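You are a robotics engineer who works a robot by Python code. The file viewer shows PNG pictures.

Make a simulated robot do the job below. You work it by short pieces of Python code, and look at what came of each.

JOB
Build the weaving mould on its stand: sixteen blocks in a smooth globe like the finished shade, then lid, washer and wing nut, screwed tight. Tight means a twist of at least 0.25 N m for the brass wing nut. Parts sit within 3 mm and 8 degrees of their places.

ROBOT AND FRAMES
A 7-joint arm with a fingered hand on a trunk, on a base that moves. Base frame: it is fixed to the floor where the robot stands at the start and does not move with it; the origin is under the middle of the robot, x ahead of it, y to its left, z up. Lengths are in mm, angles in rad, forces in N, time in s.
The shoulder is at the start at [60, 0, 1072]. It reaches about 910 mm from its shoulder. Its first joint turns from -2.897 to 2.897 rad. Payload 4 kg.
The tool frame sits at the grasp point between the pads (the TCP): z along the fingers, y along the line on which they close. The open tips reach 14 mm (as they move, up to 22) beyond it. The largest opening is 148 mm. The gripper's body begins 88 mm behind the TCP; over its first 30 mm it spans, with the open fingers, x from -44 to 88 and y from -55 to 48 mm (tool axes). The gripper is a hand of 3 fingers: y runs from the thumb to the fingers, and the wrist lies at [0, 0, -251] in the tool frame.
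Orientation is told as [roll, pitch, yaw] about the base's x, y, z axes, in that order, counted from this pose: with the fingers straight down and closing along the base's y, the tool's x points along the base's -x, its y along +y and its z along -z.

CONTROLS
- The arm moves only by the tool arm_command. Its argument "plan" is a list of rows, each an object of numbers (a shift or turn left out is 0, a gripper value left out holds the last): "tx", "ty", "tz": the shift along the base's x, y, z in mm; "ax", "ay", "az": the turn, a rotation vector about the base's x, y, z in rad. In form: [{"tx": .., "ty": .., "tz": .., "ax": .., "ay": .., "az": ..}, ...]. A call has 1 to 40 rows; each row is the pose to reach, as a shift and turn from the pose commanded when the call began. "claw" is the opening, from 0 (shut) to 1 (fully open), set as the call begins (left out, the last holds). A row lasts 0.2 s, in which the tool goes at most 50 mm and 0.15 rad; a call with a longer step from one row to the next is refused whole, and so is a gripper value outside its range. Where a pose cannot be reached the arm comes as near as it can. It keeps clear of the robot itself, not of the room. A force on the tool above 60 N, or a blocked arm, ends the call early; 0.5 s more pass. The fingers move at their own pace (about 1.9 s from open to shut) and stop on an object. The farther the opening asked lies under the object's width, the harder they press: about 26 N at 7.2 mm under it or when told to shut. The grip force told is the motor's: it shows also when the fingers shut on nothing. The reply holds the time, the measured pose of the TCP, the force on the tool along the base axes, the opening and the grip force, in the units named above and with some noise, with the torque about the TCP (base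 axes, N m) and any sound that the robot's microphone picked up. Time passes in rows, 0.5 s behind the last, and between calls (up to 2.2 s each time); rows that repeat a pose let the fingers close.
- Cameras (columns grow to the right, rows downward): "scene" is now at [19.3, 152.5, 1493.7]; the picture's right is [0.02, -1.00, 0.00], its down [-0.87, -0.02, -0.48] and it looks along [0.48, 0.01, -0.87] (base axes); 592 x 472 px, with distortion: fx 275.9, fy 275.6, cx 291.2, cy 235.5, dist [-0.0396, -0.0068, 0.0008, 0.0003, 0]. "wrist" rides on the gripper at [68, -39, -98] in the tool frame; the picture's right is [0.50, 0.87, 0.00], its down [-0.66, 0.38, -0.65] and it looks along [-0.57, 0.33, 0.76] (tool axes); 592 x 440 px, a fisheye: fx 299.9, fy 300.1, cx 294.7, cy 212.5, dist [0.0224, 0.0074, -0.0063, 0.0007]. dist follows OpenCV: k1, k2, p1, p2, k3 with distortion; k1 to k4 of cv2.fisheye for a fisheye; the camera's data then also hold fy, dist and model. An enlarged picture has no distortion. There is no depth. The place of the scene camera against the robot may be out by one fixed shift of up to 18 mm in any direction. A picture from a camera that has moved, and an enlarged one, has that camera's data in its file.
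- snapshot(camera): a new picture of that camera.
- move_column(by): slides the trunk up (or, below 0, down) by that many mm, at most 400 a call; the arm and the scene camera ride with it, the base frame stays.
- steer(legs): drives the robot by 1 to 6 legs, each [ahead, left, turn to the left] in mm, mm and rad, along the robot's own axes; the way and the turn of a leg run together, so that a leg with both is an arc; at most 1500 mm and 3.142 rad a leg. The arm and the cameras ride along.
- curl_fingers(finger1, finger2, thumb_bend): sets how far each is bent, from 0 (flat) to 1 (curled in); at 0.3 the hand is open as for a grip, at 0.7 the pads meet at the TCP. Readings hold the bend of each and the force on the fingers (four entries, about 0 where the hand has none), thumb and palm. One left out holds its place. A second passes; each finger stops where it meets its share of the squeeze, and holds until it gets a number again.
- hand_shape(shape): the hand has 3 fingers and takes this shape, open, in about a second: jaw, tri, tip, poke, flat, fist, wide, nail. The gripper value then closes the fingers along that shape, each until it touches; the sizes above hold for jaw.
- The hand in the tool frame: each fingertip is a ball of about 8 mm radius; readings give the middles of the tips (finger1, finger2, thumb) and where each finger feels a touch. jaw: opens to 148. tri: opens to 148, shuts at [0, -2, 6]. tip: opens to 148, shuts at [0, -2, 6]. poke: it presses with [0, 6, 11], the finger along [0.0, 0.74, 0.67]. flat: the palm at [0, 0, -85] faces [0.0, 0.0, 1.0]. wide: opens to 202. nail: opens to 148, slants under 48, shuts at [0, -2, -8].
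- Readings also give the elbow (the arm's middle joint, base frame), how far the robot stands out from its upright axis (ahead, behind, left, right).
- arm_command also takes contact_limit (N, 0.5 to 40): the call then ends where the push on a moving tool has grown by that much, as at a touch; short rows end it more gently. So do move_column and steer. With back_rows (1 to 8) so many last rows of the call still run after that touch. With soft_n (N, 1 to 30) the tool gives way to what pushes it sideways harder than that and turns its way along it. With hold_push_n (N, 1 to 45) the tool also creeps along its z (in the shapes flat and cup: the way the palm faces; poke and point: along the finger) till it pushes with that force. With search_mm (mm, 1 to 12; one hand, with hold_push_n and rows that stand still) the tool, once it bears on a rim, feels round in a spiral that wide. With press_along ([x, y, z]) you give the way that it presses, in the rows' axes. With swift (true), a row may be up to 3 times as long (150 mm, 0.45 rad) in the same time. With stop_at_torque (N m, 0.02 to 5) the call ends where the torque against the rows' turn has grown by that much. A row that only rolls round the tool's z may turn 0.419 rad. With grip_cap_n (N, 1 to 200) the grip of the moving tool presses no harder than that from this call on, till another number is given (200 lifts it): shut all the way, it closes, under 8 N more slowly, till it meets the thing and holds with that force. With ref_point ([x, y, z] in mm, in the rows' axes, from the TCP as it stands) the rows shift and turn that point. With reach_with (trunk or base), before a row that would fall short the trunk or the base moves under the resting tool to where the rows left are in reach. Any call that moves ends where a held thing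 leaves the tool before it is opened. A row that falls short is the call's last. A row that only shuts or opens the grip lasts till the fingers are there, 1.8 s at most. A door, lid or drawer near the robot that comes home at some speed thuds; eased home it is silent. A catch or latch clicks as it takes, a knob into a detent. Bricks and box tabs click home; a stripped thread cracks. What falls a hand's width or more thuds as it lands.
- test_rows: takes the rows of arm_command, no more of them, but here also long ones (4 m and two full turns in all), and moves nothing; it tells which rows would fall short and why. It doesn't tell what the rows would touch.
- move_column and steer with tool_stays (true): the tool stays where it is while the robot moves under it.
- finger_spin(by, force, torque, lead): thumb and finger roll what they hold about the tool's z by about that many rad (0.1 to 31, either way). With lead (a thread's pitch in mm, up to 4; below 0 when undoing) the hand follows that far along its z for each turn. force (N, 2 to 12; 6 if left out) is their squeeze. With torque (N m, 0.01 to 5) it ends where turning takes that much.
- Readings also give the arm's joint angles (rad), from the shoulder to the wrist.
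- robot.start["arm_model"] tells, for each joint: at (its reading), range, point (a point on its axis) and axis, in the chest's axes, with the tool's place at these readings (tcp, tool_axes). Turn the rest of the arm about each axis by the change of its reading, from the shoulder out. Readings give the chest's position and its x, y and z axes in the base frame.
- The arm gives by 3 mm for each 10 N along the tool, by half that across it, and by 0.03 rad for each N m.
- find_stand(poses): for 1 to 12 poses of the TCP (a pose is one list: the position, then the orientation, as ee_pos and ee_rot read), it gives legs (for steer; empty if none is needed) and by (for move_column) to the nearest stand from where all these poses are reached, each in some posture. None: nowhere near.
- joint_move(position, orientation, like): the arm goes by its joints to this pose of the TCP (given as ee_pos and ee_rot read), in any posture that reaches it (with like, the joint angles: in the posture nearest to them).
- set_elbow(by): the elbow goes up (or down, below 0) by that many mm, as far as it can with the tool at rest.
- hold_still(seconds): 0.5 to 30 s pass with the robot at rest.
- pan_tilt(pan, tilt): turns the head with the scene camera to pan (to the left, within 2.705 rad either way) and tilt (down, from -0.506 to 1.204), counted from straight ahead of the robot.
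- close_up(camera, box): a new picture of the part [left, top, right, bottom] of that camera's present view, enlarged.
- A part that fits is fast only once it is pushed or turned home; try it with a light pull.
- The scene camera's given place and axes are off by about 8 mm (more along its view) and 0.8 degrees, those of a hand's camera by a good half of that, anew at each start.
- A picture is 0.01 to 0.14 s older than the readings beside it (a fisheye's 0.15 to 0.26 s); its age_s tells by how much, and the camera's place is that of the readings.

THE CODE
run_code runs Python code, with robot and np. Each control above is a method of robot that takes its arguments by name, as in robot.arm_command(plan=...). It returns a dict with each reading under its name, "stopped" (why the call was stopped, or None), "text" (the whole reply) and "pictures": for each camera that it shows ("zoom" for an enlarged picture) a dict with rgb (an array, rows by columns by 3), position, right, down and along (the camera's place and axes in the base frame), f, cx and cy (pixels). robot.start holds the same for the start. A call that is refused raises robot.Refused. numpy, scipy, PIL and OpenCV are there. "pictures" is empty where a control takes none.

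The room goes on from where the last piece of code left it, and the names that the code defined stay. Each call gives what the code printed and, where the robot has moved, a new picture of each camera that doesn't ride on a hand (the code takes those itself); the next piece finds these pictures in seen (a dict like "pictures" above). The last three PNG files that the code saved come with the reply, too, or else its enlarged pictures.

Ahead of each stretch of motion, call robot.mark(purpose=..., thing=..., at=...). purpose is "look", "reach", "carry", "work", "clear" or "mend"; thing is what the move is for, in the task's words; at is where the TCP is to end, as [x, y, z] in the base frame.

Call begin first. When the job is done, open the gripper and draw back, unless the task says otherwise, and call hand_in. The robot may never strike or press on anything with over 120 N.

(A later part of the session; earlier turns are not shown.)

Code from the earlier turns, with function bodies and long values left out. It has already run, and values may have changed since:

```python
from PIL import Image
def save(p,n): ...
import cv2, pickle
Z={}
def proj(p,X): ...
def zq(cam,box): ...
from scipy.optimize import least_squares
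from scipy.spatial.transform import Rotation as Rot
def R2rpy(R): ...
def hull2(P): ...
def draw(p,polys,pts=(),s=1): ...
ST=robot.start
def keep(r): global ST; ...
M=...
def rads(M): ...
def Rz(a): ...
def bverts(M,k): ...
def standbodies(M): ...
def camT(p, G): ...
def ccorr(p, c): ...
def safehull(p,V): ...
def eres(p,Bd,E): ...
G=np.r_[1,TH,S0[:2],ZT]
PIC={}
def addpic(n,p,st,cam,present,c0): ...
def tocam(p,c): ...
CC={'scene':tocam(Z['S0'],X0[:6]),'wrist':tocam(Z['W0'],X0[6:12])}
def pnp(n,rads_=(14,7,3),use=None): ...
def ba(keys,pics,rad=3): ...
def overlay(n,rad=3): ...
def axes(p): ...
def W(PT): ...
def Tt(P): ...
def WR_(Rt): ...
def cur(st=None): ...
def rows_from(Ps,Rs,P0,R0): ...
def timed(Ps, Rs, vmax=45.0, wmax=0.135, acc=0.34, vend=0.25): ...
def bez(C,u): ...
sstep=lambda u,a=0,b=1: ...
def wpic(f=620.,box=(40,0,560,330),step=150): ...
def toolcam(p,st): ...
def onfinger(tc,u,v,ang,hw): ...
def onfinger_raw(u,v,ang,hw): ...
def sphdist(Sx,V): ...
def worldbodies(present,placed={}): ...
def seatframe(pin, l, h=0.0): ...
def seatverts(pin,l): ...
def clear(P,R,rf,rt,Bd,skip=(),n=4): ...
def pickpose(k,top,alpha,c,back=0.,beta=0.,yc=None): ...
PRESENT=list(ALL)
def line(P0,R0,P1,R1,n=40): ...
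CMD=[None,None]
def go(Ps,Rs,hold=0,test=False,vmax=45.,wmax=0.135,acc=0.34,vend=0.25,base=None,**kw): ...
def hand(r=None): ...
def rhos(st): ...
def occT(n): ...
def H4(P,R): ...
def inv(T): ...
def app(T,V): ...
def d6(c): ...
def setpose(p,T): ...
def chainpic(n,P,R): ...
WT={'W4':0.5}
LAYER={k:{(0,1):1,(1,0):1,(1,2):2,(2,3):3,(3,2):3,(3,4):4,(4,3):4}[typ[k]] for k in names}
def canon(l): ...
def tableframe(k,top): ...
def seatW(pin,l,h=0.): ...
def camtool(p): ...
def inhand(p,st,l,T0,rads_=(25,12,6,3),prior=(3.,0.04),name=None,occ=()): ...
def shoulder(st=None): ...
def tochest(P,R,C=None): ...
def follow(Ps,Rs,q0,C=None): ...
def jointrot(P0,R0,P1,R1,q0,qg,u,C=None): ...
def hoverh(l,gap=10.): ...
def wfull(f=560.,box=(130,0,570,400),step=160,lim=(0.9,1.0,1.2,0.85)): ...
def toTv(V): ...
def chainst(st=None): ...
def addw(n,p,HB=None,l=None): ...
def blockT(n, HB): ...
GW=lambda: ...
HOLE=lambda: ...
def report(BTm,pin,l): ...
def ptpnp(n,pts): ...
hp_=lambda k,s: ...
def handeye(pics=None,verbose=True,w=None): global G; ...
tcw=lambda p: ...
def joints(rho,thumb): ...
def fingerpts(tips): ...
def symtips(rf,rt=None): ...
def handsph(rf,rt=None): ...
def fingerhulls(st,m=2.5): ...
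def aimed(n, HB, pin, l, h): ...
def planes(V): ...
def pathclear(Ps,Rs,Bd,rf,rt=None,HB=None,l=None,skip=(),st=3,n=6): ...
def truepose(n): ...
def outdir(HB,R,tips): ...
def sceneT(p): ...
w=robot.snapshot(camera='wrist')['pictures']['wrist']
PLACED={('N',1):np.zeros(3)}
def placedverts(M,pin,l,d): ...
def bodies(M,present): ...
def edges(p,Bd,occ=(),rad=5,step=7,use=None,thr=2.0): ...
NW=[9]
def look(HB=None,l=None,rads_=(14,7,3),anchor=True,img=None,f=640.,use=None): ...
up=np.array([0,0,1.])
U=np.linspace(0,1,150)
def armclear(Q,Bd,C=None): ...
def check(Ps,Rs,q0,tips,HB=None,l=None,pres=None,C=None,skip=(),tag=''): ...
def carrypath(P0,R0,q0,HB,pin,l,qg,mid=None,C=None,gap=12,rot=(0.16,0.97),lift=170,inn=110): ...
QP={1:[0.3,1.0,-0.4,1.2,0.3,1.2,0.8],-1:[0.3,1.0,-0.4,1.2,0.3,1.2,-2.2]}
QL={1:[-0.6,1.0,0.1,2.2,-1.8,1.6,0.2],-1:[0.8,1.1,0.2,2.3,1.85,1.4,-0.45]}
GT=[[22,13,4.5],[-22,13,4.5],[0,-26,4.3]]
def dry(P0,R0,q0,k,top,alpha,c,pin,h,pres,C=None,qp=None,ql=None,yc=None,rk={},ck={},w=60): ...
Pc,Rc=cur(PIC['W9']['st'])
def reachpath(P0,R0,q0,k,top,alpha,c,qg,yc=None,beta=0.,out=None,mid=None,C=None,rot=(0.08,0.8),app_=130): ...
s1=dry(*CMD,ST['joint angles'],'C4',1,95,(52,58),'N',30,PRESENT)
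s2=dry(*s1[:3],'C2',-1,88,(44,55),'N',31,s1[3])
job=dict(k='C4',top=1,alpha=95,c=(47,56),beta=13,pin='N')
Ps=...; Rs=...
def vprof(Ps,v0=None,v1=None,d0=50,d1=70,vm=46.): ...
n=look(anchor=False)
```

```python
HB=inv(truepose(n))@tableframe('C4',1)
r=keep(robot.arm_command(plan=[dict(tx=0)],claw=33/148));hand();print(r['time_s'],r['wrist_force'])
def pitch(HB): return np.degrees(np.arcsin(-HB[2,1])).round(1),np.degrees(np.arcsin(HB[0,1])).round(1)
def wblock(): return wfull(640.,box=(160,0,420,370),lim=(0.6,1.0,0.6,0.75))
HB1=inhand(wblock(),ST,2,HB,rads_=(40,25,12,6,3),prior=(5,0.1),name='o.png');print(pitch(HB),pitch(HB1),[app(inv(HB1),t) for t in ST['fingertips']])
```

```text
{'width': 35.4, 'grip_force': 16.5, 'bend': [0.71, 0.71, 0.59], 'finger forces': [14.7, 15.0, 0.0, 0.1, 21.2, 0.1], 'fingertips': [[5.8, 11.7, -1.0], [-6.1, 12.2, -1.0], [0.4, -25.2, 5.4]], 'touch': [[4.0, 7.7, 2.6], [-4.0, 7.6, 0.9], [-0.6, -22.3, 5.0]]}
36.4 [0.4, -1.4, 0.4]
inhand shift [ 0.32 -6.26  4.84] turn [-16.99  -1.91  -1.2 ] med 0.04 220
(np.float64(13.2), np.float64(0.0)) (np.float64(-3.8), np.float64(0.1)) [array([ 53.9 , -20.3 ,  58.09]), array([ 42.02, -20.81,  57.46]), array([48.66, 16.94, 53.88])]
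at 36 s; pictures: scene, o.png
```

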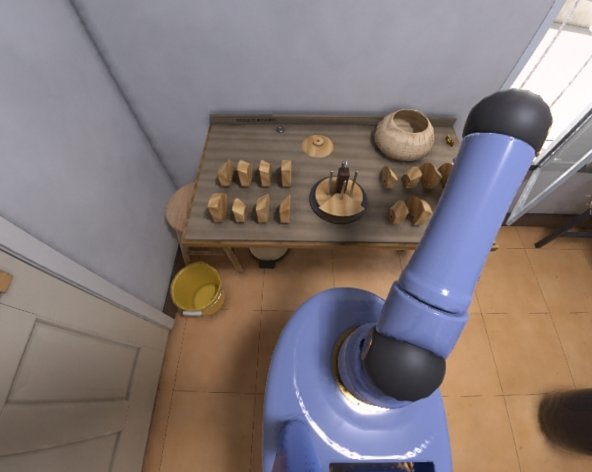

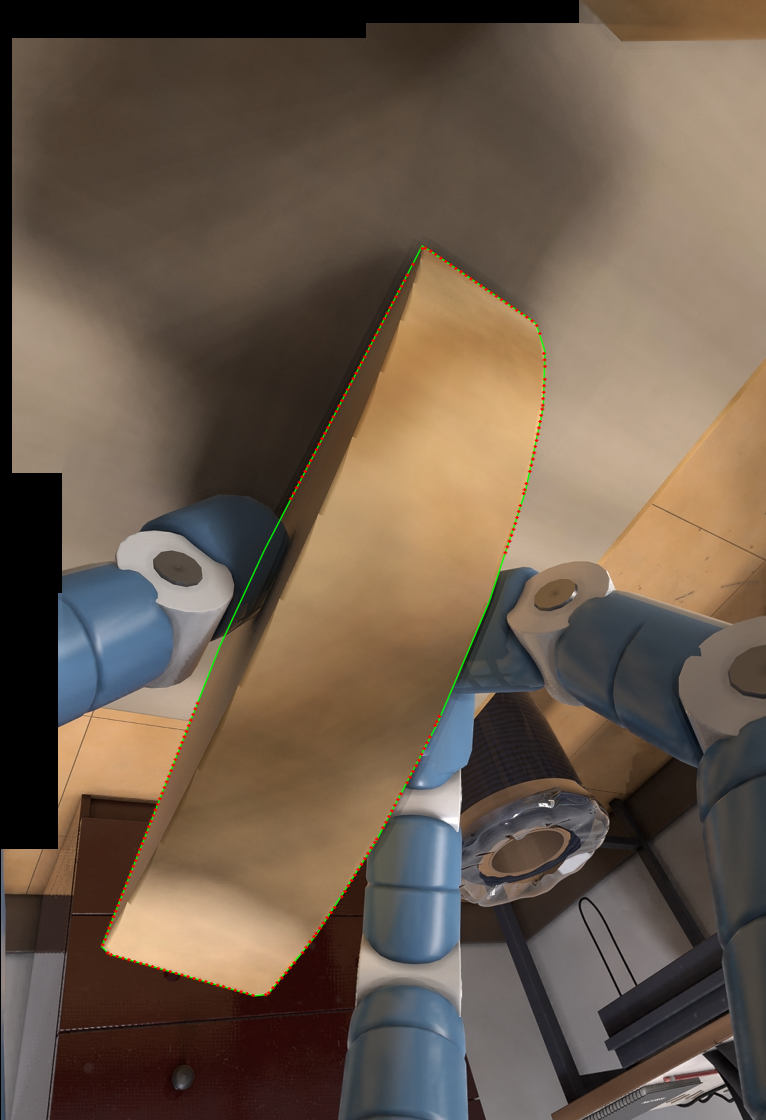

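```python
Tn=truepose(n);CMD[0]=CMD[0]+0.5*(Tn[:3,3]-CMD[0]);CMD[1]=Tn[:3,:3]
HB=HB1;PRESENT.remove('C4');GT=ST['fingertips']
def carry(HB,pin,l,qg,thing,h,do=True,wmax=0.142,**kw):
    Ps,Rs=carrypath(*CMD,ST['joint angles'],HB,pin,l,qg,**kw)
    check(Ps,Rs,ST['joint angles'],GT,HB,l,skip=('table',),tag='carry')
    v=vprof(Ps,25,22,30,50);t=go(Ps,Rs,vmax=v,wmax=wmax,hold=1,test=True);print(t[0],t[1][:60])
    if do and t[1].startswith('every row'):
        robot.mark(purpose='carry',thing=thing,at=list(map(float,(seatW(pin,l,h)@inv(HB))[:3,3])))
        go(Ps,Rs,vmax=v,wmax=wmax,hold=1,claw=0);hand()
    return Ps,Rs
Ps,Rs=carry(HB,'N',2,QL[1],'second-layer block',28,do=False)
```

```text
carry rows 34 ik 0.0 margin 0.4 q [-0.78  1.02 -0.12  2.14 -1.58  1.54  0.02] arm [('A2', 76), ('A1', 96), ('trunk', 114)]
     [('post', (10.7, 'blk', 0.99)), ('stud', (11.4, 'blk', 0.99)), ('pinN', (20.1, 'blk', 0.99)), ('pinL', (27.4, 'blk', 0.99)), ('pinR', (27.4, 'blk', 0.99))]
35 every row is in reach
fingertips at the last pose, as now be
at 36 s; pictures: scene
```

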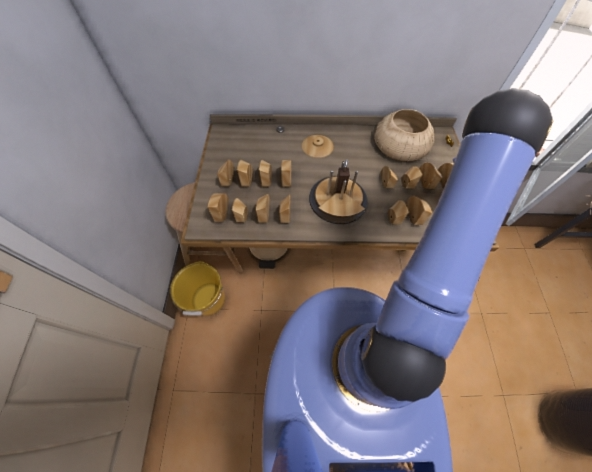

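```python
Ps,Rs=carry(HB,'N',2,QL[1],'second-layer block',28)
def measure(HB,pin,l,big=True):
    p=wfull(640.,box=(90,0,560,400),lim=(1.0,1.0,1.15,0.85))
    HB=inhand(p,ST,l,HB,rads_=(40,25,12,6,3) if big else (15,8,3),prior=(5,0.1))
    n='W%d'%NW[0];NW[0]+=1;addw(n,p,HB,l);fit=pnp(n,(14,7,3))
    Tn=truepose(n);P,R=cur(PIC[n]['st']);Pr,Rr=cur()
    print(n,'fit',np.round(fit,2),'pic-cmd',Tn[:3,3]-P,np.degrees(Rot.from_matrix(Tn[:3,:3]@R.T).as_rotvec()),'pic-read',Tn[:3,3]-Pr,'pitch',pitch(HB),'tips',[app(inv(HB),t).round(1) for t in ST['fingertips']])
    report(blockT(n,HB),pin,l)
    a=overlay(n);H=hull2(proj(camtool(p),app(HB,canon(l))));cv2.polylines(a,[np.round(H).astype(np.int32)],True,(0,255,255),1,cv2.LINE_AA)
    Image.fromarray(cv2.resize(a,None,fx=0.65,fy=0.65,interpolation=cv2.INTER_AREA)).save('o.png')
    return n,HB
n,HB=measure(HB,'N',2)
```

```text
carry rows 34 ik 0.0 margin 0.4 q [-0.78  1.02 -0.12  2.14 -1.58  1.54  0.02] arm [('A2', 76), ('A1', 96), ('trunk', 114)]
     [('post', (10.7, 'blk', 0.99)), ('stud', (11.4, 'blk', 0.99)), ('pinN', (20.1, 'blk', 0.99)), ('pinL', (27.4, 'blk', 0.99)), ('pinR', (27.4, 'blk', 0.99))]
35 every row is in reach
fingertips at the last pose, as now be
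rows 35 stopped None t 43.6 err [-0.04  2.22  0.14] [-0.18 -0.08 -0.26] F [0.5, 0.4, -1.1] M [0.03, -0.01, 0.01] q [-0.773, 1.016, -0.108, 2.135, -1.581, 1.548, 0.005] {}
{'width': 32.2, 'grip_force': 26.5, 'bend': [0.71, 0.71, 0.6], 'finger forces': [21.8, 24.3, 0.1, 0.0, 25.1, 0.0], 'fingertips': [[5.8, 11.7, -1.0], [-5.0, 12.1, -0.8], [-0.1, -26.1, 6.4]], 'touch': [[3.2, 8.5, 3.0], [-2.5, 9.0, 2.6], [0.0, -22.5, 6.6]]}
inhand shift [ 0.34 -0.61 -1.58] turn [-0.22 -0.79 -0.09] med 0.05 207
W11 fit [  0.27 523.  ] pic-cmd [0.37 0.51 0.08] [-0.08 -0.15 -0.11] pic-read [ 0.41 -1.71 -0.06] pitch (np.float64(-4.0), np.float64(0.1)) tips [array([ 53.9, -19.8,  59.3]), array([ 43.1, -20.2,  58.7]), array([48.1, 18.5, 54.4])]
hole offset [ 1.34 -1.19 93.32] turn [ 0.1  -0.03 -0.9 ]
at 44 s; pictures: scene, o.png
```

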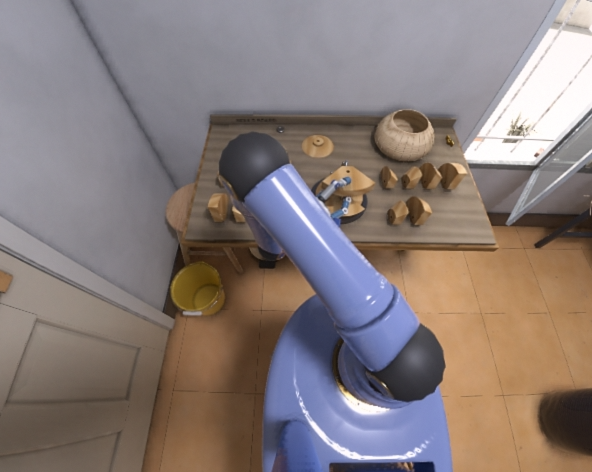

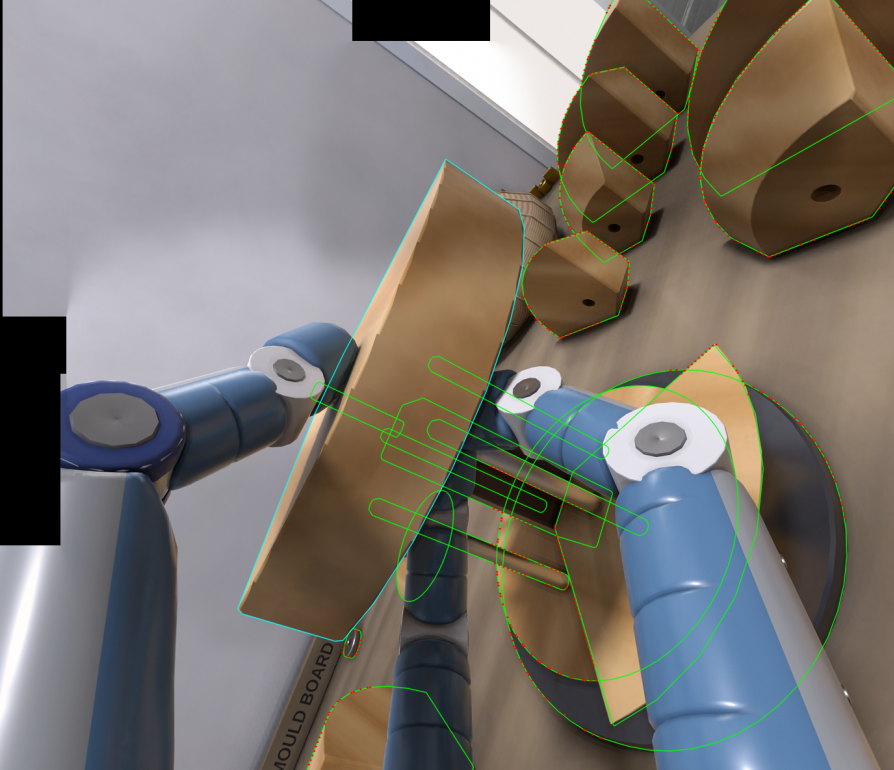

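```python
def lowerpath(n,HB,pin,l,h,gap=6,Tseat=None):
    f=lambda hh:(seatW(pin,l,hh) if Tseat is None else Tseat(hh))@inv(GW()@blockT(n,HB))@H4(*CMD)
    Ta=f(hoverh(l,gap));Tb=f(h)
    a,b=line(*CMD,Ta[:3,3],Ta[:3,:3],15);c,d=line(Ta[:3,3],Ta[:3,:3],Tb[:3,3],Tb[:3,:3],40)
    return a+c[1:],b+d[1:]
Ps,Rs=lowerpath(n,HB,'N',2,23)
for h in(34,30,27,23):
    a,b=lowerpath(n,HB,'N',2,h);print(h,pathclear(a[-1:],b[-1:],worldbodies(PRESENT),ST['fingertips'],n=3))
r=go(Ps,Rs,vmax=5,wmax=0.03,acc=0.6,vend=0.4,contact_limit=4);hand()
n,HB=measure(HB,'N',2,big=True)
```

```text
34 [('N1s', (-1.3, 'h21', 0.0)), ('pinN', (25.6, 'h47', 0.0)), ('plate', (30.8, 'h22', 0.0))]
30 [('N1s', (-5.3, 'h21', 0.0)), ('pinN', (25.6, 'h47', 0.0)), ('plate', (27.2, 'h23', 0.0))]
27 [('N1s', (-8.3, 'h21', 0.0)), ('plate', (24.3, 'h23', 0.0)), ('pinN', (25.6, 'h47', 0.0))]
23 [('N1s', (-11.9, 'h21', 0.0)), ('plate', (20.5, 'h23', 0.0)), ('table', (25.5, 'h63', 0.0))]
rows 16 stopped stopped in row 15: the force on the tool changed by as much as was asked; the commanded pose now lies on the row's line, as far along as the tool got t 47.2 err [-0.79  1.07 10.46] [ 0.25  0.12 -0.41] F [-0.7, -0.6, -0.6] M [0.01, 0.05, 0.0] q [-0.773, 1.197, -0.098, 2.035, -1.574, 1.545, 0.089] {}
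{'width': 31.6, 'grip_force': 25.7, 'bend': [0.71, 0.71, 0.6], 'finger forces': [0.1, 26.4, 0.1, 0.0, 24.9, 0.0], 'fingertips': [[5.5, 10.6, -1.3], [-4.5, 11.0, -0.9], [-0.1, -26.1, 6.4]], 'touch': [None, [-3.2, 8.3, 4.2], [-0.1, -22.2, 6.5]]}
inhand shift [-0.11  0.36 -0.02] turn [-0.68  0.26  0.03] med 0.08 206
W12 fit [  0.35 332.  ] pic-cmd [ 0.07 -1.   -2.21] [ 0.18 -0.22  0.22] pic-read [ 0.07 -1.   -2.21] pitch (np.float64(-4.7), np.float64(0.1)) tips [array([ 53.6, -19.3,  59.6]), array([ 43.6, -19.7,  58.7]), array([48.1, 17.9, 54.7])]
hole offset [-1.19  0.1  31.41] turn [0.96 0.41 0.19]
at 47 s; pictures: scene, o.png
```

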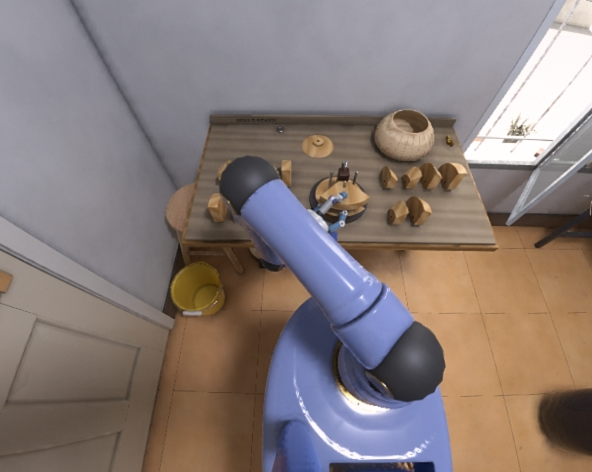

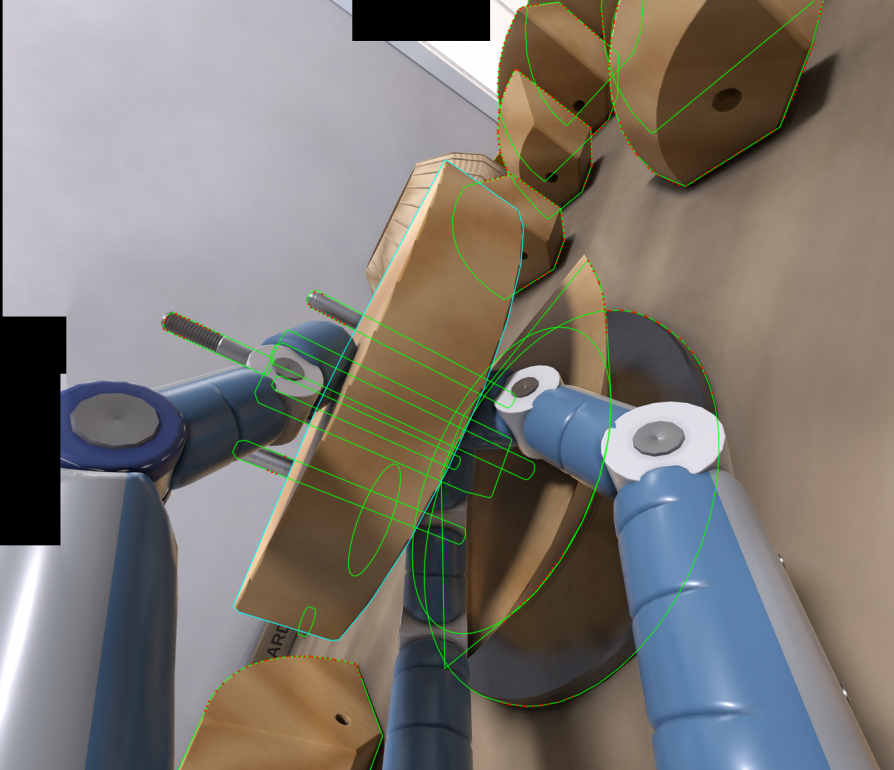

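```python
def outpath(HB,dist=50,rise=2.5):
    P0,R0=CMD;d=outdir(HB,R0,ST['fingertips'])
    s=np.linspace(0,1,30);return P0+np.outer(s,d*dist)+np.outer(sstep(s,0,0.15),up*rise),[R0]*30,d
def outreach(HB,pin,l,job,qg=None,w=62,dist=45,rise=2.5,do=False,wmax=0.142,thing='block',o=None,**kw):
    a,b,d=outpath(HB,dist,rise);pres=PRESENT+[(pin,l)];PLACED.setdefault((pin,l),np.zeros(3))
    q=check(a,b,ST['joint angles'],w/2+8,pres=pres,tag='out')
    Ps,Rs=reachpath(a[-1],b[-1],q,job['k'],job['top'],job['alpha'],job['c'],qg or QP[job['top']],yc=job.get('yc'),out=(d*35+up*100) if o is None else o,**kw)
    check(Ps,Rs,q,w/2+8,pres=pres,tag='reach')
    Ps=np.r_[a,Ps[1:]];Rs=b+Rs[1:];v=vprof(Ps,13,22,dist-10,60)
    t=go(Ps,Rs,vmax=v,wmax=wmax,hold=1,acc=0.25,test=True);print(t[0],t[1][:200])
    if do and t[1].startswith('every row'):
        robot.mark(purpose='reach',thing=thing,at=list(map(float,Ps[-1])))
        go(Ps,Rs,vmax=v,wmax=wmax,hold=1,acc=0.25,claw=w/148);PRESENT.append((pin,l))
    return Ps,Rs
Tn=truepose(n);CMD[:]=[Tn[:3,3]+up*0.5,Tn[:3,:3]]
job=dict(k='C2',top=-1,alpha=88,c=(47,59),pin='N')
Ps,Rs=outreach(HB,'N',2,job,w=60)
```

```text
out rows 3 ik 0.0 margin 0.42 q [-0.83  1.2  -0.04  2.12 -1.5   1.58  0.18] arm [('table', 46), ('A1', 90), ('trunk', 88)]
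     [('N2s', (-22.4, 'h26', 0.4)), ('N1s', (-2.5, 'h22', 0.0)), ('pinN', (15.8, 'h31', 0.0)), ('plate', (27.0, 'h24', 0.0)), ('post', (27.6, 'h31', 0.0))]
reach rows 26 ik 0.0 margin 0.26 q [ 0.56  0.78  0.17  1.63 -0.19  0.78 -1.87] arm [('A1', 73), ('table', 84), ('trunk', 66)]
     [('N2s', (-9.1, 'h31', 0.0)), ('C2', (4.1, 'h15', 0.94)), ('N1s', (7.8, 'h27', 0.0)), ('C1', (10.4, 'h9', 0.99)), ('table', (38.4, 'h51', 0.0))]
33 every row is in reach
fingertips at the last pose, as now bent (base frame): [[595.0, -152.0, 829.0], [605.0, -149.0, 828.0], [611.0, -186.0, 822.0]]
at 47 s; pictures: scene
```

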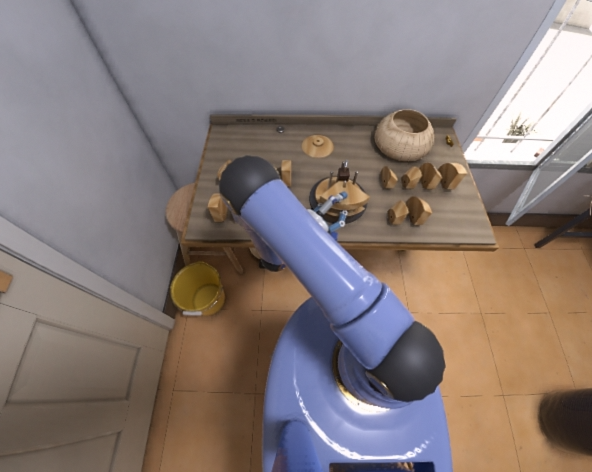

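```python
def release(HB,pin,l,thing,w=46,rise=2.5,extra=14,do=True,dirdeg=None):
    P0,R0=CMD;tips=[app(inv(HB),t)[[0,2]] for t in symtips(w/2+8)[:2]];h=HOLE()[[0,2]];rb=rads(M)[l-1]*G[0];rm=max(rads(M)[l-1],rads(M)[l])*G[0]
    rem=np.array([max(rb+3-np.linalg.norm(t),0.1) for t in tips]);c=(rem[0]*tips[0]+rem[1]*tips[1])/rem.sum();d=(c-h)/np.linalg.norm(c-h)
    if dirdeg is not None: d=np.array([np.cos(np.radians(dirdeg)),np.sin(np.radians(dirdeg))])
    dist=max(-t@d+np.sqrt(max((t@d)**2-t@t+(rm+extra)**2,0)) for t in tips)
    dw=R0@HB[:3,:3]@np.array([d[0],0,d[1]]);dw[2]=0;dw/=np.linalg.norm(dw)
    s=np.linspace(0,1,40);Ps=P0+np.outer(s,dw*dist)+np.outer(sstep(s,0,0.12),up*rise);Rs=[R0]*40
    print('tips',tips,'dir',np.degrees(np.arctan2(d[1],d[0])).round(),'dist',dist.round())
    check(Ps,Rs,ST['joint angles'],w/2+8,tag='out')
    t=go(Ps,Rs,vmax=14,acc=0.15,vend=0.3,test=True)
    if not t[1].startswith('every row'): print(t);return
    if do:
        robot.mark(purpose='clear',thing=thing,at=list(map(float,Ps[-1])))
        go(Ps,Rs,vmax=14,acc=0.15,vend=0.3,claw=w/148);PLACED[pin,l]=np.zeros(3);PRESENT.append((pin,l))
def rawproj(p,X):
    X=np.atleast_2d(X)-p['position'];n=np.c_[X@p['right'],X@p['down']]/(X@p['along'])[:,None];r2=(n**2).sum(1)[:,None]
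    return n*(1+p['dist'][0]*r2+p['dist'][1]*r2*r2)*p['f']+[p['cx'],p['cy']]
def scenezoom(X=None,half=42):
    p=robot.snapshot(camera='scene')['pictures']['scene'];c=rawproj(ccorr(p,CC['scene']),W([0,0,70]) if X is None else X)[0]
    return zq('scene',[c[0]-half,c[1]-half*0.85,c[0]+half,c[1]+half*0.85])
def seatfit(p,key,occ=(),rads_=(12,6,3),others=True):
    # p: picture with pose in the table frame; fit shift, yaw and height of one placed block
    k=key[0]+str(key[1])+'s';x=np.r_[PLACED[key],0.]
    V=lambda x:placedverts(M,*key,x[:3])+[0,0,x[3]]
    for rad in rads_:
        Bd=bodies(M,PRESENT);Bd[k]=V(x);E,Hh=edges(p,Bd,occ,rad,step=4,use=[k])
        if k not in E: print('not seen');return
        s=least_squares(lambda x:np.r_[eres(p,{k:V(x)},E),x[:2]/0.7,x[3]/1.],x,loss='cauchy',f_scale=0.7,x_scale=[1,1,.02,1]);x=s.x
    print(key,'shift',x[:2],'yaw',np.degrees(x[2]).round(2),'up',x[3].round(2),'n',len(s.fun),'med',np.median(np.abs(s.fun)).round(2))
    PLACED[key]=x[:3];return E,Hh
def seatcheck(key):
    p=sceneT(scenezoom());occ=[toTv(V) for V in fingerhulls(chainst())];o=seatfit(p,key,occ)
    Image.fromarray(draw(p,[hull2(proj(p,seatverts(*key)))],[e[0] for e in o[0].values()] if o else [],s=1.5)).save('s.png')
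release(HB,'N',2,'second-layer block')
seatcheck(('N',2))
```

```text
tips [array([75.2 , 54.14]), array([21.56, 51.93])] dir 78.0 dist 58.0
out rows 4 ik 0.0 margin 0.4 q [-0.86  1.19 -0.01  2.08 -1.45  1.61  0.13] arm [('table', 46), ('A1', 90), ('trunk', 100)]
     [('N1s', (-3.0, 'h21', 0.0)), ('pinN', (15.9, 'h31', 0.0)), ('plate', (28.3, 'h23', 0.0)), ('post', (31.3, 'h31', 0.0)), ('table', (34.5, 'h63', 0.0))]
rows 9 stopped None t 49.5 err [0.15 3.08 2.51] [-0.34  0.05 -0.22] F [0.4, 0.6, -0.6] M [0.03, 0.0, 0.0] q [-0.862, 1.185, -0.016, 2.079, -1.449, 1.609, 0.117] {}
('N', 2) shift [0.67 0.04] yaw -0.76 up -0.57 n 132 med 0.24
at 50 s; pictures: scene, s.png
```

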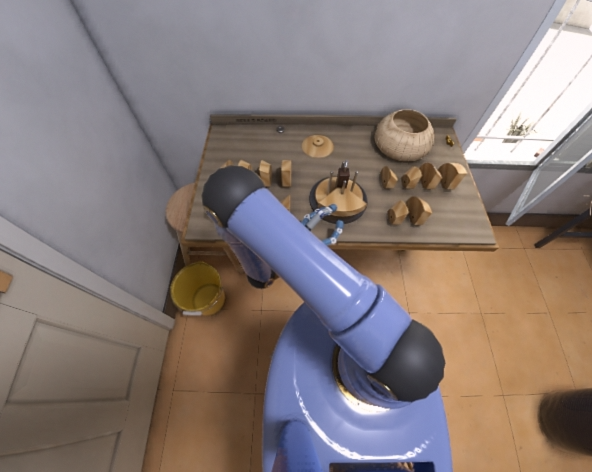

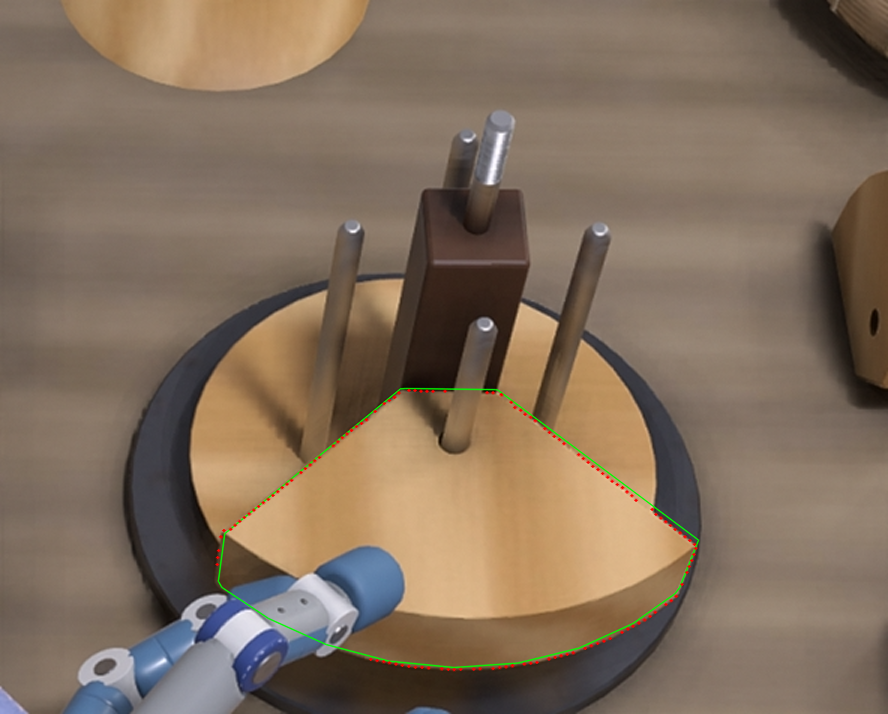

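```python
CMD[0]=CMD[0]+[0,0.7,0.3]
def reach(job,thing,qg=None,w=60,do=True,wmax=0.142,minclear=2.5,**kw):
    Ps,Rs=reachpath(*CMD,ST['joint angles'],job['k'],job['top'],job['alpha'],job['c'],qg or QP[job['top']],yc=job.get('yc'),**kw)
    check(Ps,Rs,ST['joint angles'],w/2+8,tag='reach');ok=pathclear(Ps,Rs,worldbodies(PRESENT),w/2+8)[0][1][0]>minclear
    v=vprof(Ps,30,22,20,60);t=go(Ps,Rs,vmax=v,wmax=wmax,hold=1,test=True);print(t[0],t[1][:150],ok)
    if do and ok and t[1].startswith('every row'):
        robot.mark(purpose='reach',thing=thing,at=list(map(float,Ps[-1])))
        go(Ps,Rs,vmax=v,wmax=wmax,hold=1,claw=w/148);return look(anchor=False)
n=reach(job,'third-layer block')
```

```text
reach rows 26 ik 0.0 margin 0.29 q [ 0.56  0.78  0.16  1.63 -0.18  0.78 -1.87] arm [('A1', 84), ('table', 87), ('trunk', 83)]
     [('C2', (4.1, 'h15', 0.94)), ('N2s', (4.4, 'h31', 0.0)), ('C1', (10.4, 'h9', 0.99)), ('N1s', (16.8, 'h30', 0.0)), ('table', (38.7, 'h51', 0.0))]
29 every row is in reach
fingertips at the last pose, as now bent (base frame): [[573.0, -154.0, 822.0], [626.0, -139.0, 820.0], [612.0, -192.0, 821.0]] True
rows 29 stopped None t 55.5 err [1.9  0.6  0.53] [-0.22 -0.06  0.21] F [0.9, 1.2, 0.5] M [0.01, -0.02, -0.04] q [0.55, 0.773, 0.159, 1.63, -0.182, 0.784, -1.873] {}
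W13 fit [  0.19 298.  ] pic-cmd [2.6  0.37 1.68] [-0.05 -0.    0.36] pic-read [ 0.7  -0.23  1.15] [0.18 0.05 0.15]
at 56 s; pictures: scene, o.png
```

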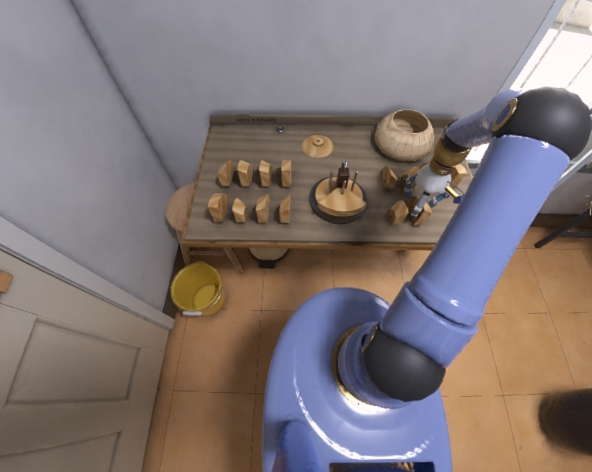

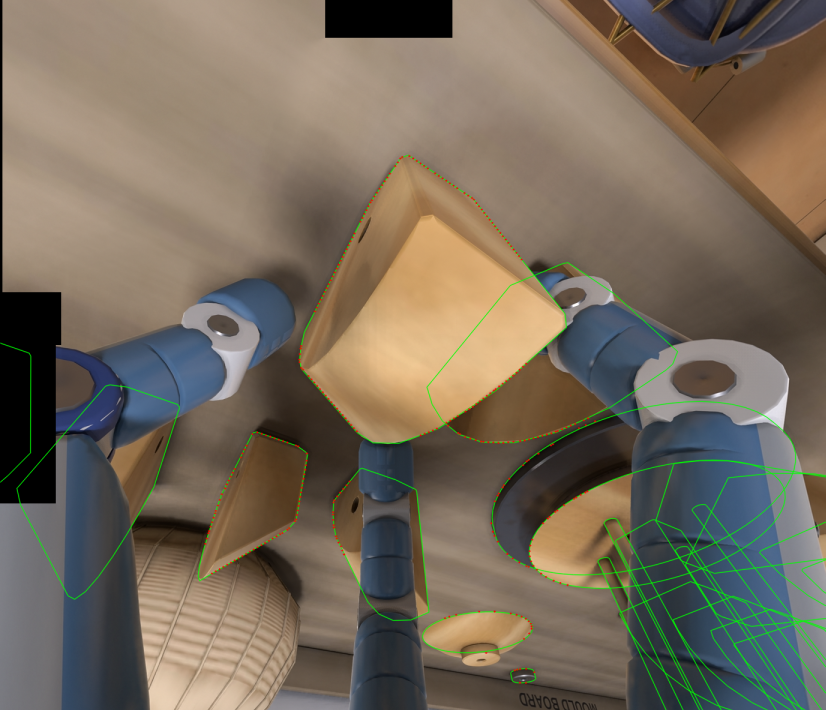

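```python
GT=[[5.5,11.7,-0.8],[-5.5,12,-0.8],[0,-26,5.3]]
def predictHB(n,job):
    HB=inv(truepose(n))@tableframe(job['k'],job['top']);c=app(inv(HB),[0,-7.2,4.5]);c[1]=0
    eu=HB[:3,0].copy();ew=np.array([0,-np.cos(0.07),np.sin(0.07)]);eu-=ew*(eu@ew);eu/=np.linalg.norm(eu);A=np.c_[eu,ew,np.cross(eu,ew)]
    return H4(np.array([0,-7.7,4.5])-A@c,A)
def gripcarry(n,job,thing,h=30,qg=None,do=True,wmax=0.145,minclear=3,**kw):
    l=LAYER[job['k']];pin=job['pin'];HB=predictHB(n,job);pres=[k for k in PRESENT if k!=job['k']]
    Ps,Rs=carrypath(*CMD,ST['joint angles'],HB,pin,l,qg or QL[job['top']],**kw)
    check(Ps,Rs,ST['joint angles'],GT,HB,l,pres=pres,skip=('table',),tag='carry')
    ok=pathclear(Ps,Rs,worldbodies(pres),GT,None,HB,l,skip=('table',))[0][1][0]>minclear
    a,b=timed(Ps,Rs,vprof(Ps,25,22,30,50),wmax);rows=[dict(tx=0.)]+rows_from(a,b,*CMD);rows+=[rows[-1]]
    t=robot.test_rows(plan=rows[:40])['text'];print(len(rows),t[:150],ok)
    if do and ok and len(rows)<=40 and t.startswith('every row'):
        robot.mark(purpose='carry',thing=thing,at=list(map(float,(seatW(pin,l,h)@inv(HB))[:3,3])))
        r=keep(robot.arm_command(plan=rows,claw=0));PRESENT.remove(job['k']);CMD[:]=[None,None] if r['stopped'] else [Ps[-1],Rs[-1]]
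        print(r['stopped'],r['time_s'],r['wrist_force'],r['joint angles'],[s for s in r['text'].split('\n') if 'sound' in s or 'heard' in s]);hand()
        return measure(HB,pin,l)
    return n,HB
n,HB=gripcarry(n,job,'third-layer block')
```

```text
carry rows 34 ik 0.0 margin 0.26 q [ 0.78  1.02  0.17  2.28  1.72  1.52 -0.18] arm [('table', 109), ('C1', 119), ('trunk', 71)]
     [('post', (10.7, 'blk', 0.99)), ('stud', (11.4, 'blk', 0.99)), ('C1', (12.9, 'h8', 0.0)), ('pinN', (14.2, 'blk', 0.99)), ('pinL', (27.4, 'blk', 0.99))]
35 every row is in reach
fingertips at the last pose, as now bent (base frame): [[553.0, 32.0, 898.0], [497.0, 67.0, 897.0], [522.0, 46.0, 954.0]] True
None 63.5 [-0.6, -0.7, -1.0] [0.791, 1.018, 0.187, 2.285, 1.719, 1.506, -0.18] []
{'width': 30.5, 'grip_force': 26.2, 'bend': [0.71, 0.71, 0.6], 'finger forces': [0.1, 0.0, 0.0, 0.1, 25.4, 0.1], 'fingertips': [[5.2, 9.6, 0.3], [-6.5, 10.2, -0.2], [-0.5, -27.3, 6.5]], 'touch': [None, None, [0.0, -23.6, 6.3]]}
inhand shift [1.88 3.71 1.83] turn [-1.98  3.33  3.01] med 0.35 70
W14 fit [  0.46 439.  ] pic-cmd [ 1.69 -0.12 -0.78] [-0.02 -0.26  0.02] pic-read [ 0.36 -1.67 -2.75] pitch (np.float64(-7.1), np.float64(1.8)) tips [array([ 61.6, -23. ,  43.6]), array([ 61. , -24. ,  55.3]), array([59.4, 14.2, 50.3])]
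hole offset [-1.93  0.02 68.02] turn [-0.82  3.29  3.35]
at 64 s; pictures: scene, o.png
```

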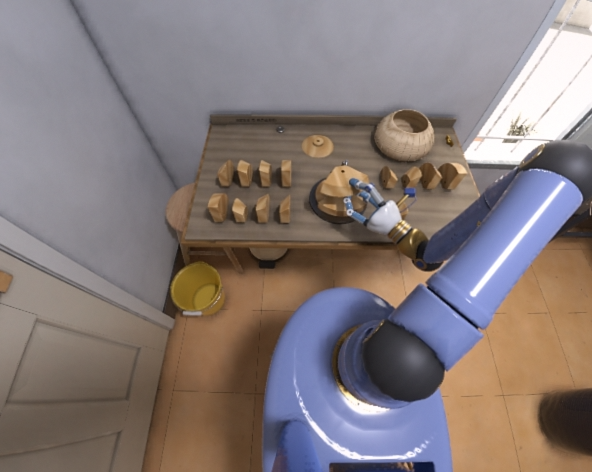

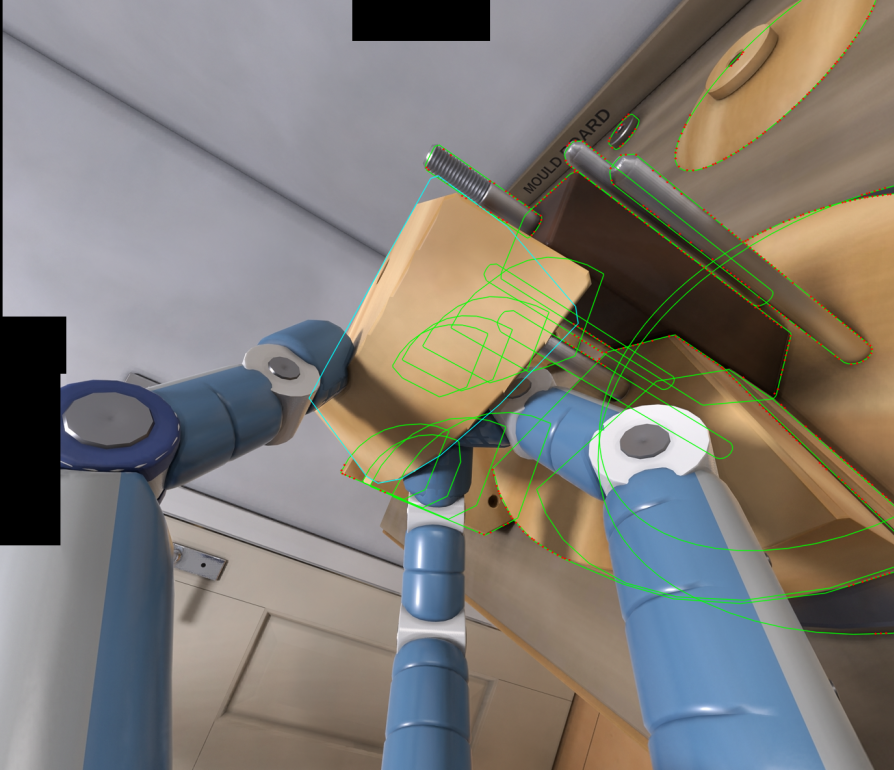

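```python
def inhand_multi(p,st,l,T0,yaws=(0,-8,8,-16,16),pits=(0,-6),verbose=True):
    tc=camtool(p);s2=dict(st);s2['ee_pos']=[0,0,0];s2['ee_rot']=R2rpy(np.eye(3));oc=fingerhulls(s2,1.)[:-1];oc=oc[:3]+oc[6:]
    oc=oc[3:]+oc[:1]   # thumb and finger1's first link stand in front
    V=canon(l);tips=np.array(st['fingertips']);pc=(tips[:2].mean(0)+tips[2])/2;Cp=H4(pc,np.eye(3));best=None
    for ya in yaws:
      for pi_ in pits:
        c=np.r_[0,0,0,np.radians(pi_),np.radians(ya),0];Tof=lambda c:Cp@d6(c)@inv(Cp)@T0
        def pri(c):
            w=app(inv(Tof(c)),tips)[:,1];return np.r_[c[:3]/5,c[3]/0.12,c[4]/0.4,c[5]/0.06,(w-[-20,-20,18.2])/1.2]
        for rad in(40,22,11,5,3):
            E,Hh=edges(tc,{'b':app(Tof(c),V)},oc,rad,step=6,thr=1.5)
            if 'b' not in E: break
            s=least_squares(lambda c:np.r_[eres(tc,{'b':app(Tof(c),V)},E)*(0.5 if rad<12 else 0.12),pri(c)],c,loss='cauchy',f_scale=0.5 if rad<12 else 0.8,x_scale=[1,1,1,.01,.01,.01],max_nfev=25);c=s.x
        if 'b' not in E: continue
        sc=int((np.abs(eres(tc,{'b':app(Tof(c),V)},E))<0.7).sum())
        if best is None or sc>best[0]: best=(sc,c,len(E['b'][0]),E,Hh)
    sc,c,N,E,Hh=best
    if verbose: print('inhand',sc,'/',N,'shift',c[:3],'turn (pitch,yaw,roll)',np.degrees(c[3:]))
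    return Cp@d6(c)@inv(Cp)@T0,draw(tc,Hh.values(),[E['b'][0]])
HB0=predictHB('W13',job)
HB,a=inhand_multi(Z[n],ST,3,HB0);Image.fromarray(a).save('o.png')
print(pitch(HB),[app(inv(HB),t).round(1) for t in ST['fingertips']]);report(blockT(n,HB),'N',3)
def sceneheld(n,HB,l):
    p=sceneT(scenezoom(W([0,0,100])));BTm=blockT(n,HB)
    Image.fromarray(draw(p,[hull2(proj(p,app(BTm,canon(l))/G[0]))],[proj(p,app(BTm,[HOLE()*[1,-1,1]])/G[0])],s=1.5)).save('s.png')
sceneheld(n,HB,3)
```

```text
inhand 127 / 146 shift [-1.9  -1.14  3.29] turn (pitch,yaw,roll) [  0.44 -12.88   1.43]
(np.float64(-3.6), np.float64(0.6)) [array([ 70.1, -18.8,  44. ]), array([ 67.6, -19.6,  55.4]), array([64.9, 18.3, 48.9])]
hole offset [-0.58 13.05 66.66] turn [ 0.57 -0.19 12.97]
at 64 s; pictures: o.png, s.png
```

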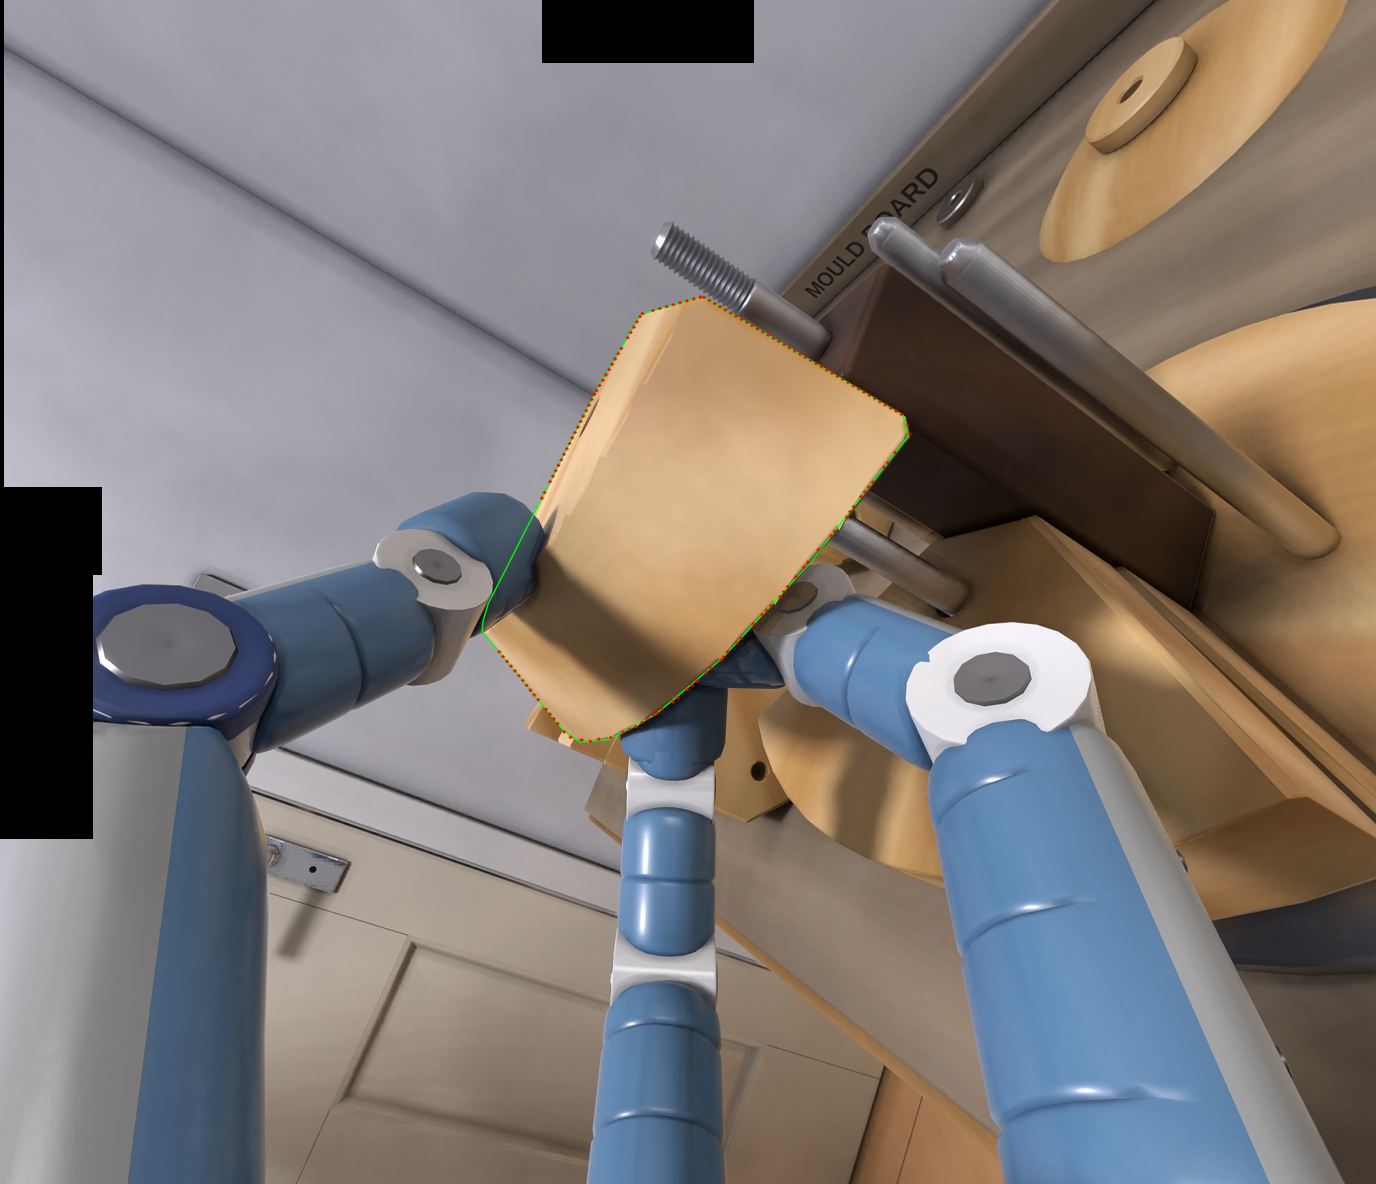

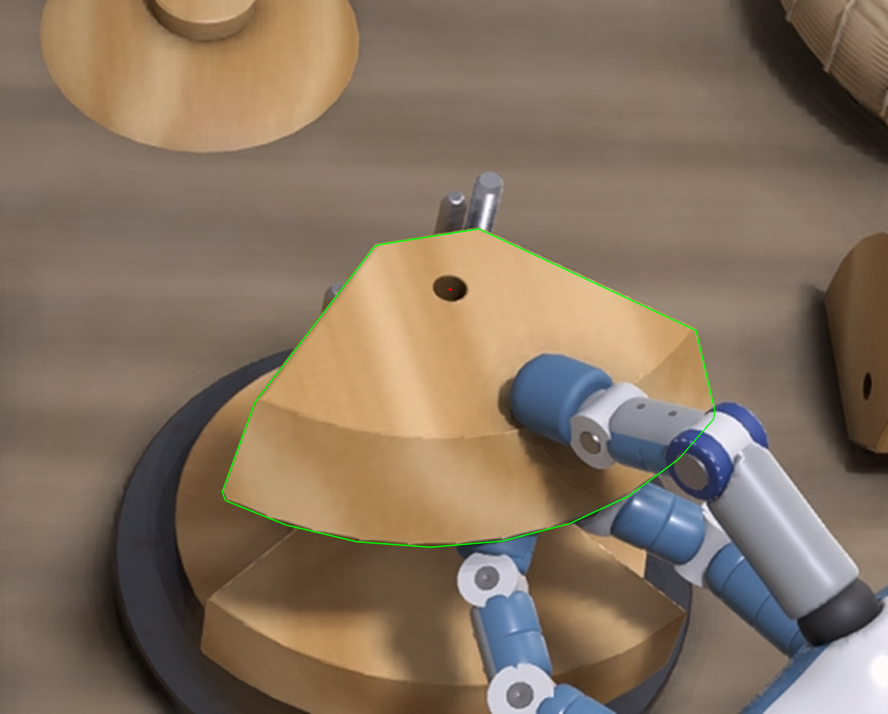

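```python
def lower(n,HB,pin,l,h,do=True,limit=5,gap=6,Tseat=None):
    Ps,Rs=lowerpath(n,HB,pin,l,h,gap,Tseat);check(Ps,Rs,ST['joint angles'],ST['fingertips'],tag='lower')
    t=go(Ps,Rs,vmax=5,wmax=0.06,acc=0.6,vend=0.4,test=True);print(t[0],t[1][:100])
    if do and t[1].startswith('every row'):
        Tn=truepose(n)@inv(H4(*CMD))
        r=go(Ps,Rs,vmax=5,wmax=0.06,acc=0.6,vend=0.4,contact_limit=limit);hand()
        return r
for h in(30,27,24): lower(n,HB,'N',3,h,do=False)
```

```text
lower rows 5 ik 0.0 margin 0.14 q [ 0.8   1.18  0.22  2.36  1.93  1.58 -0.44] arm [('table', 104), ('C1', 116), ('trunk', 18)]
     [('N2s', (2.0, 'h7', 0.98)), ('N1s', (28.5, 'h7', 0.98)), ('pinN', (33.5, 'h14', 0.0)), ('post', (52.1, 'h11', 0.0)), ('pinR', (58.2, 'h10', 0.0))]
11 every row is in reach
fingertips at the last pose, as now bent (base frame): [[523.0, 38.0, 870.0], 
lower rows 5 ik 0.0 margin 0.14 q [ 0.8   1.19  0.22  2.36  1.93  1.58 -0.45] arm [('table', 104), ('C1', 116), ('trunk', 18)]
     [('N2s', (-0.8, 'h8', 0.98)), ('N1s', (25.7, 'h7', 0.98)), ('pinN', (33.5, 'h14', 0.0)), ('post', (52.1, 'h11', 0.0)), ('table', (57.8, 'h63', 0.98))]
12 every row is in reach
fingertips at the last pose, as now bent (base frame): [[523.0, 38.0, 867.0], 
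lower rows 5 ik 0.0 margin 0.14 q [ 0.8   1.2   0.21  2.35  1.93  1.58 -0.45] arm [('table', 104), ('C1', 116), ('trunk', 18)]
     [('N2s', (-3.8, 'h8', 0.98)), ('N1s', (22.9, 'h7', 0.98)), ('pinN', (33.5, 'h14', 0.0)), ('post', (52.1, 'h11', 0.0)), ('table', (54.8, 'h63', 0.98))]
12 every row is in reach
fingertips at the last pose, as now bent (base frame): [[523.0, 38.0, 864.0],
at 64 s; pictures: scene
```

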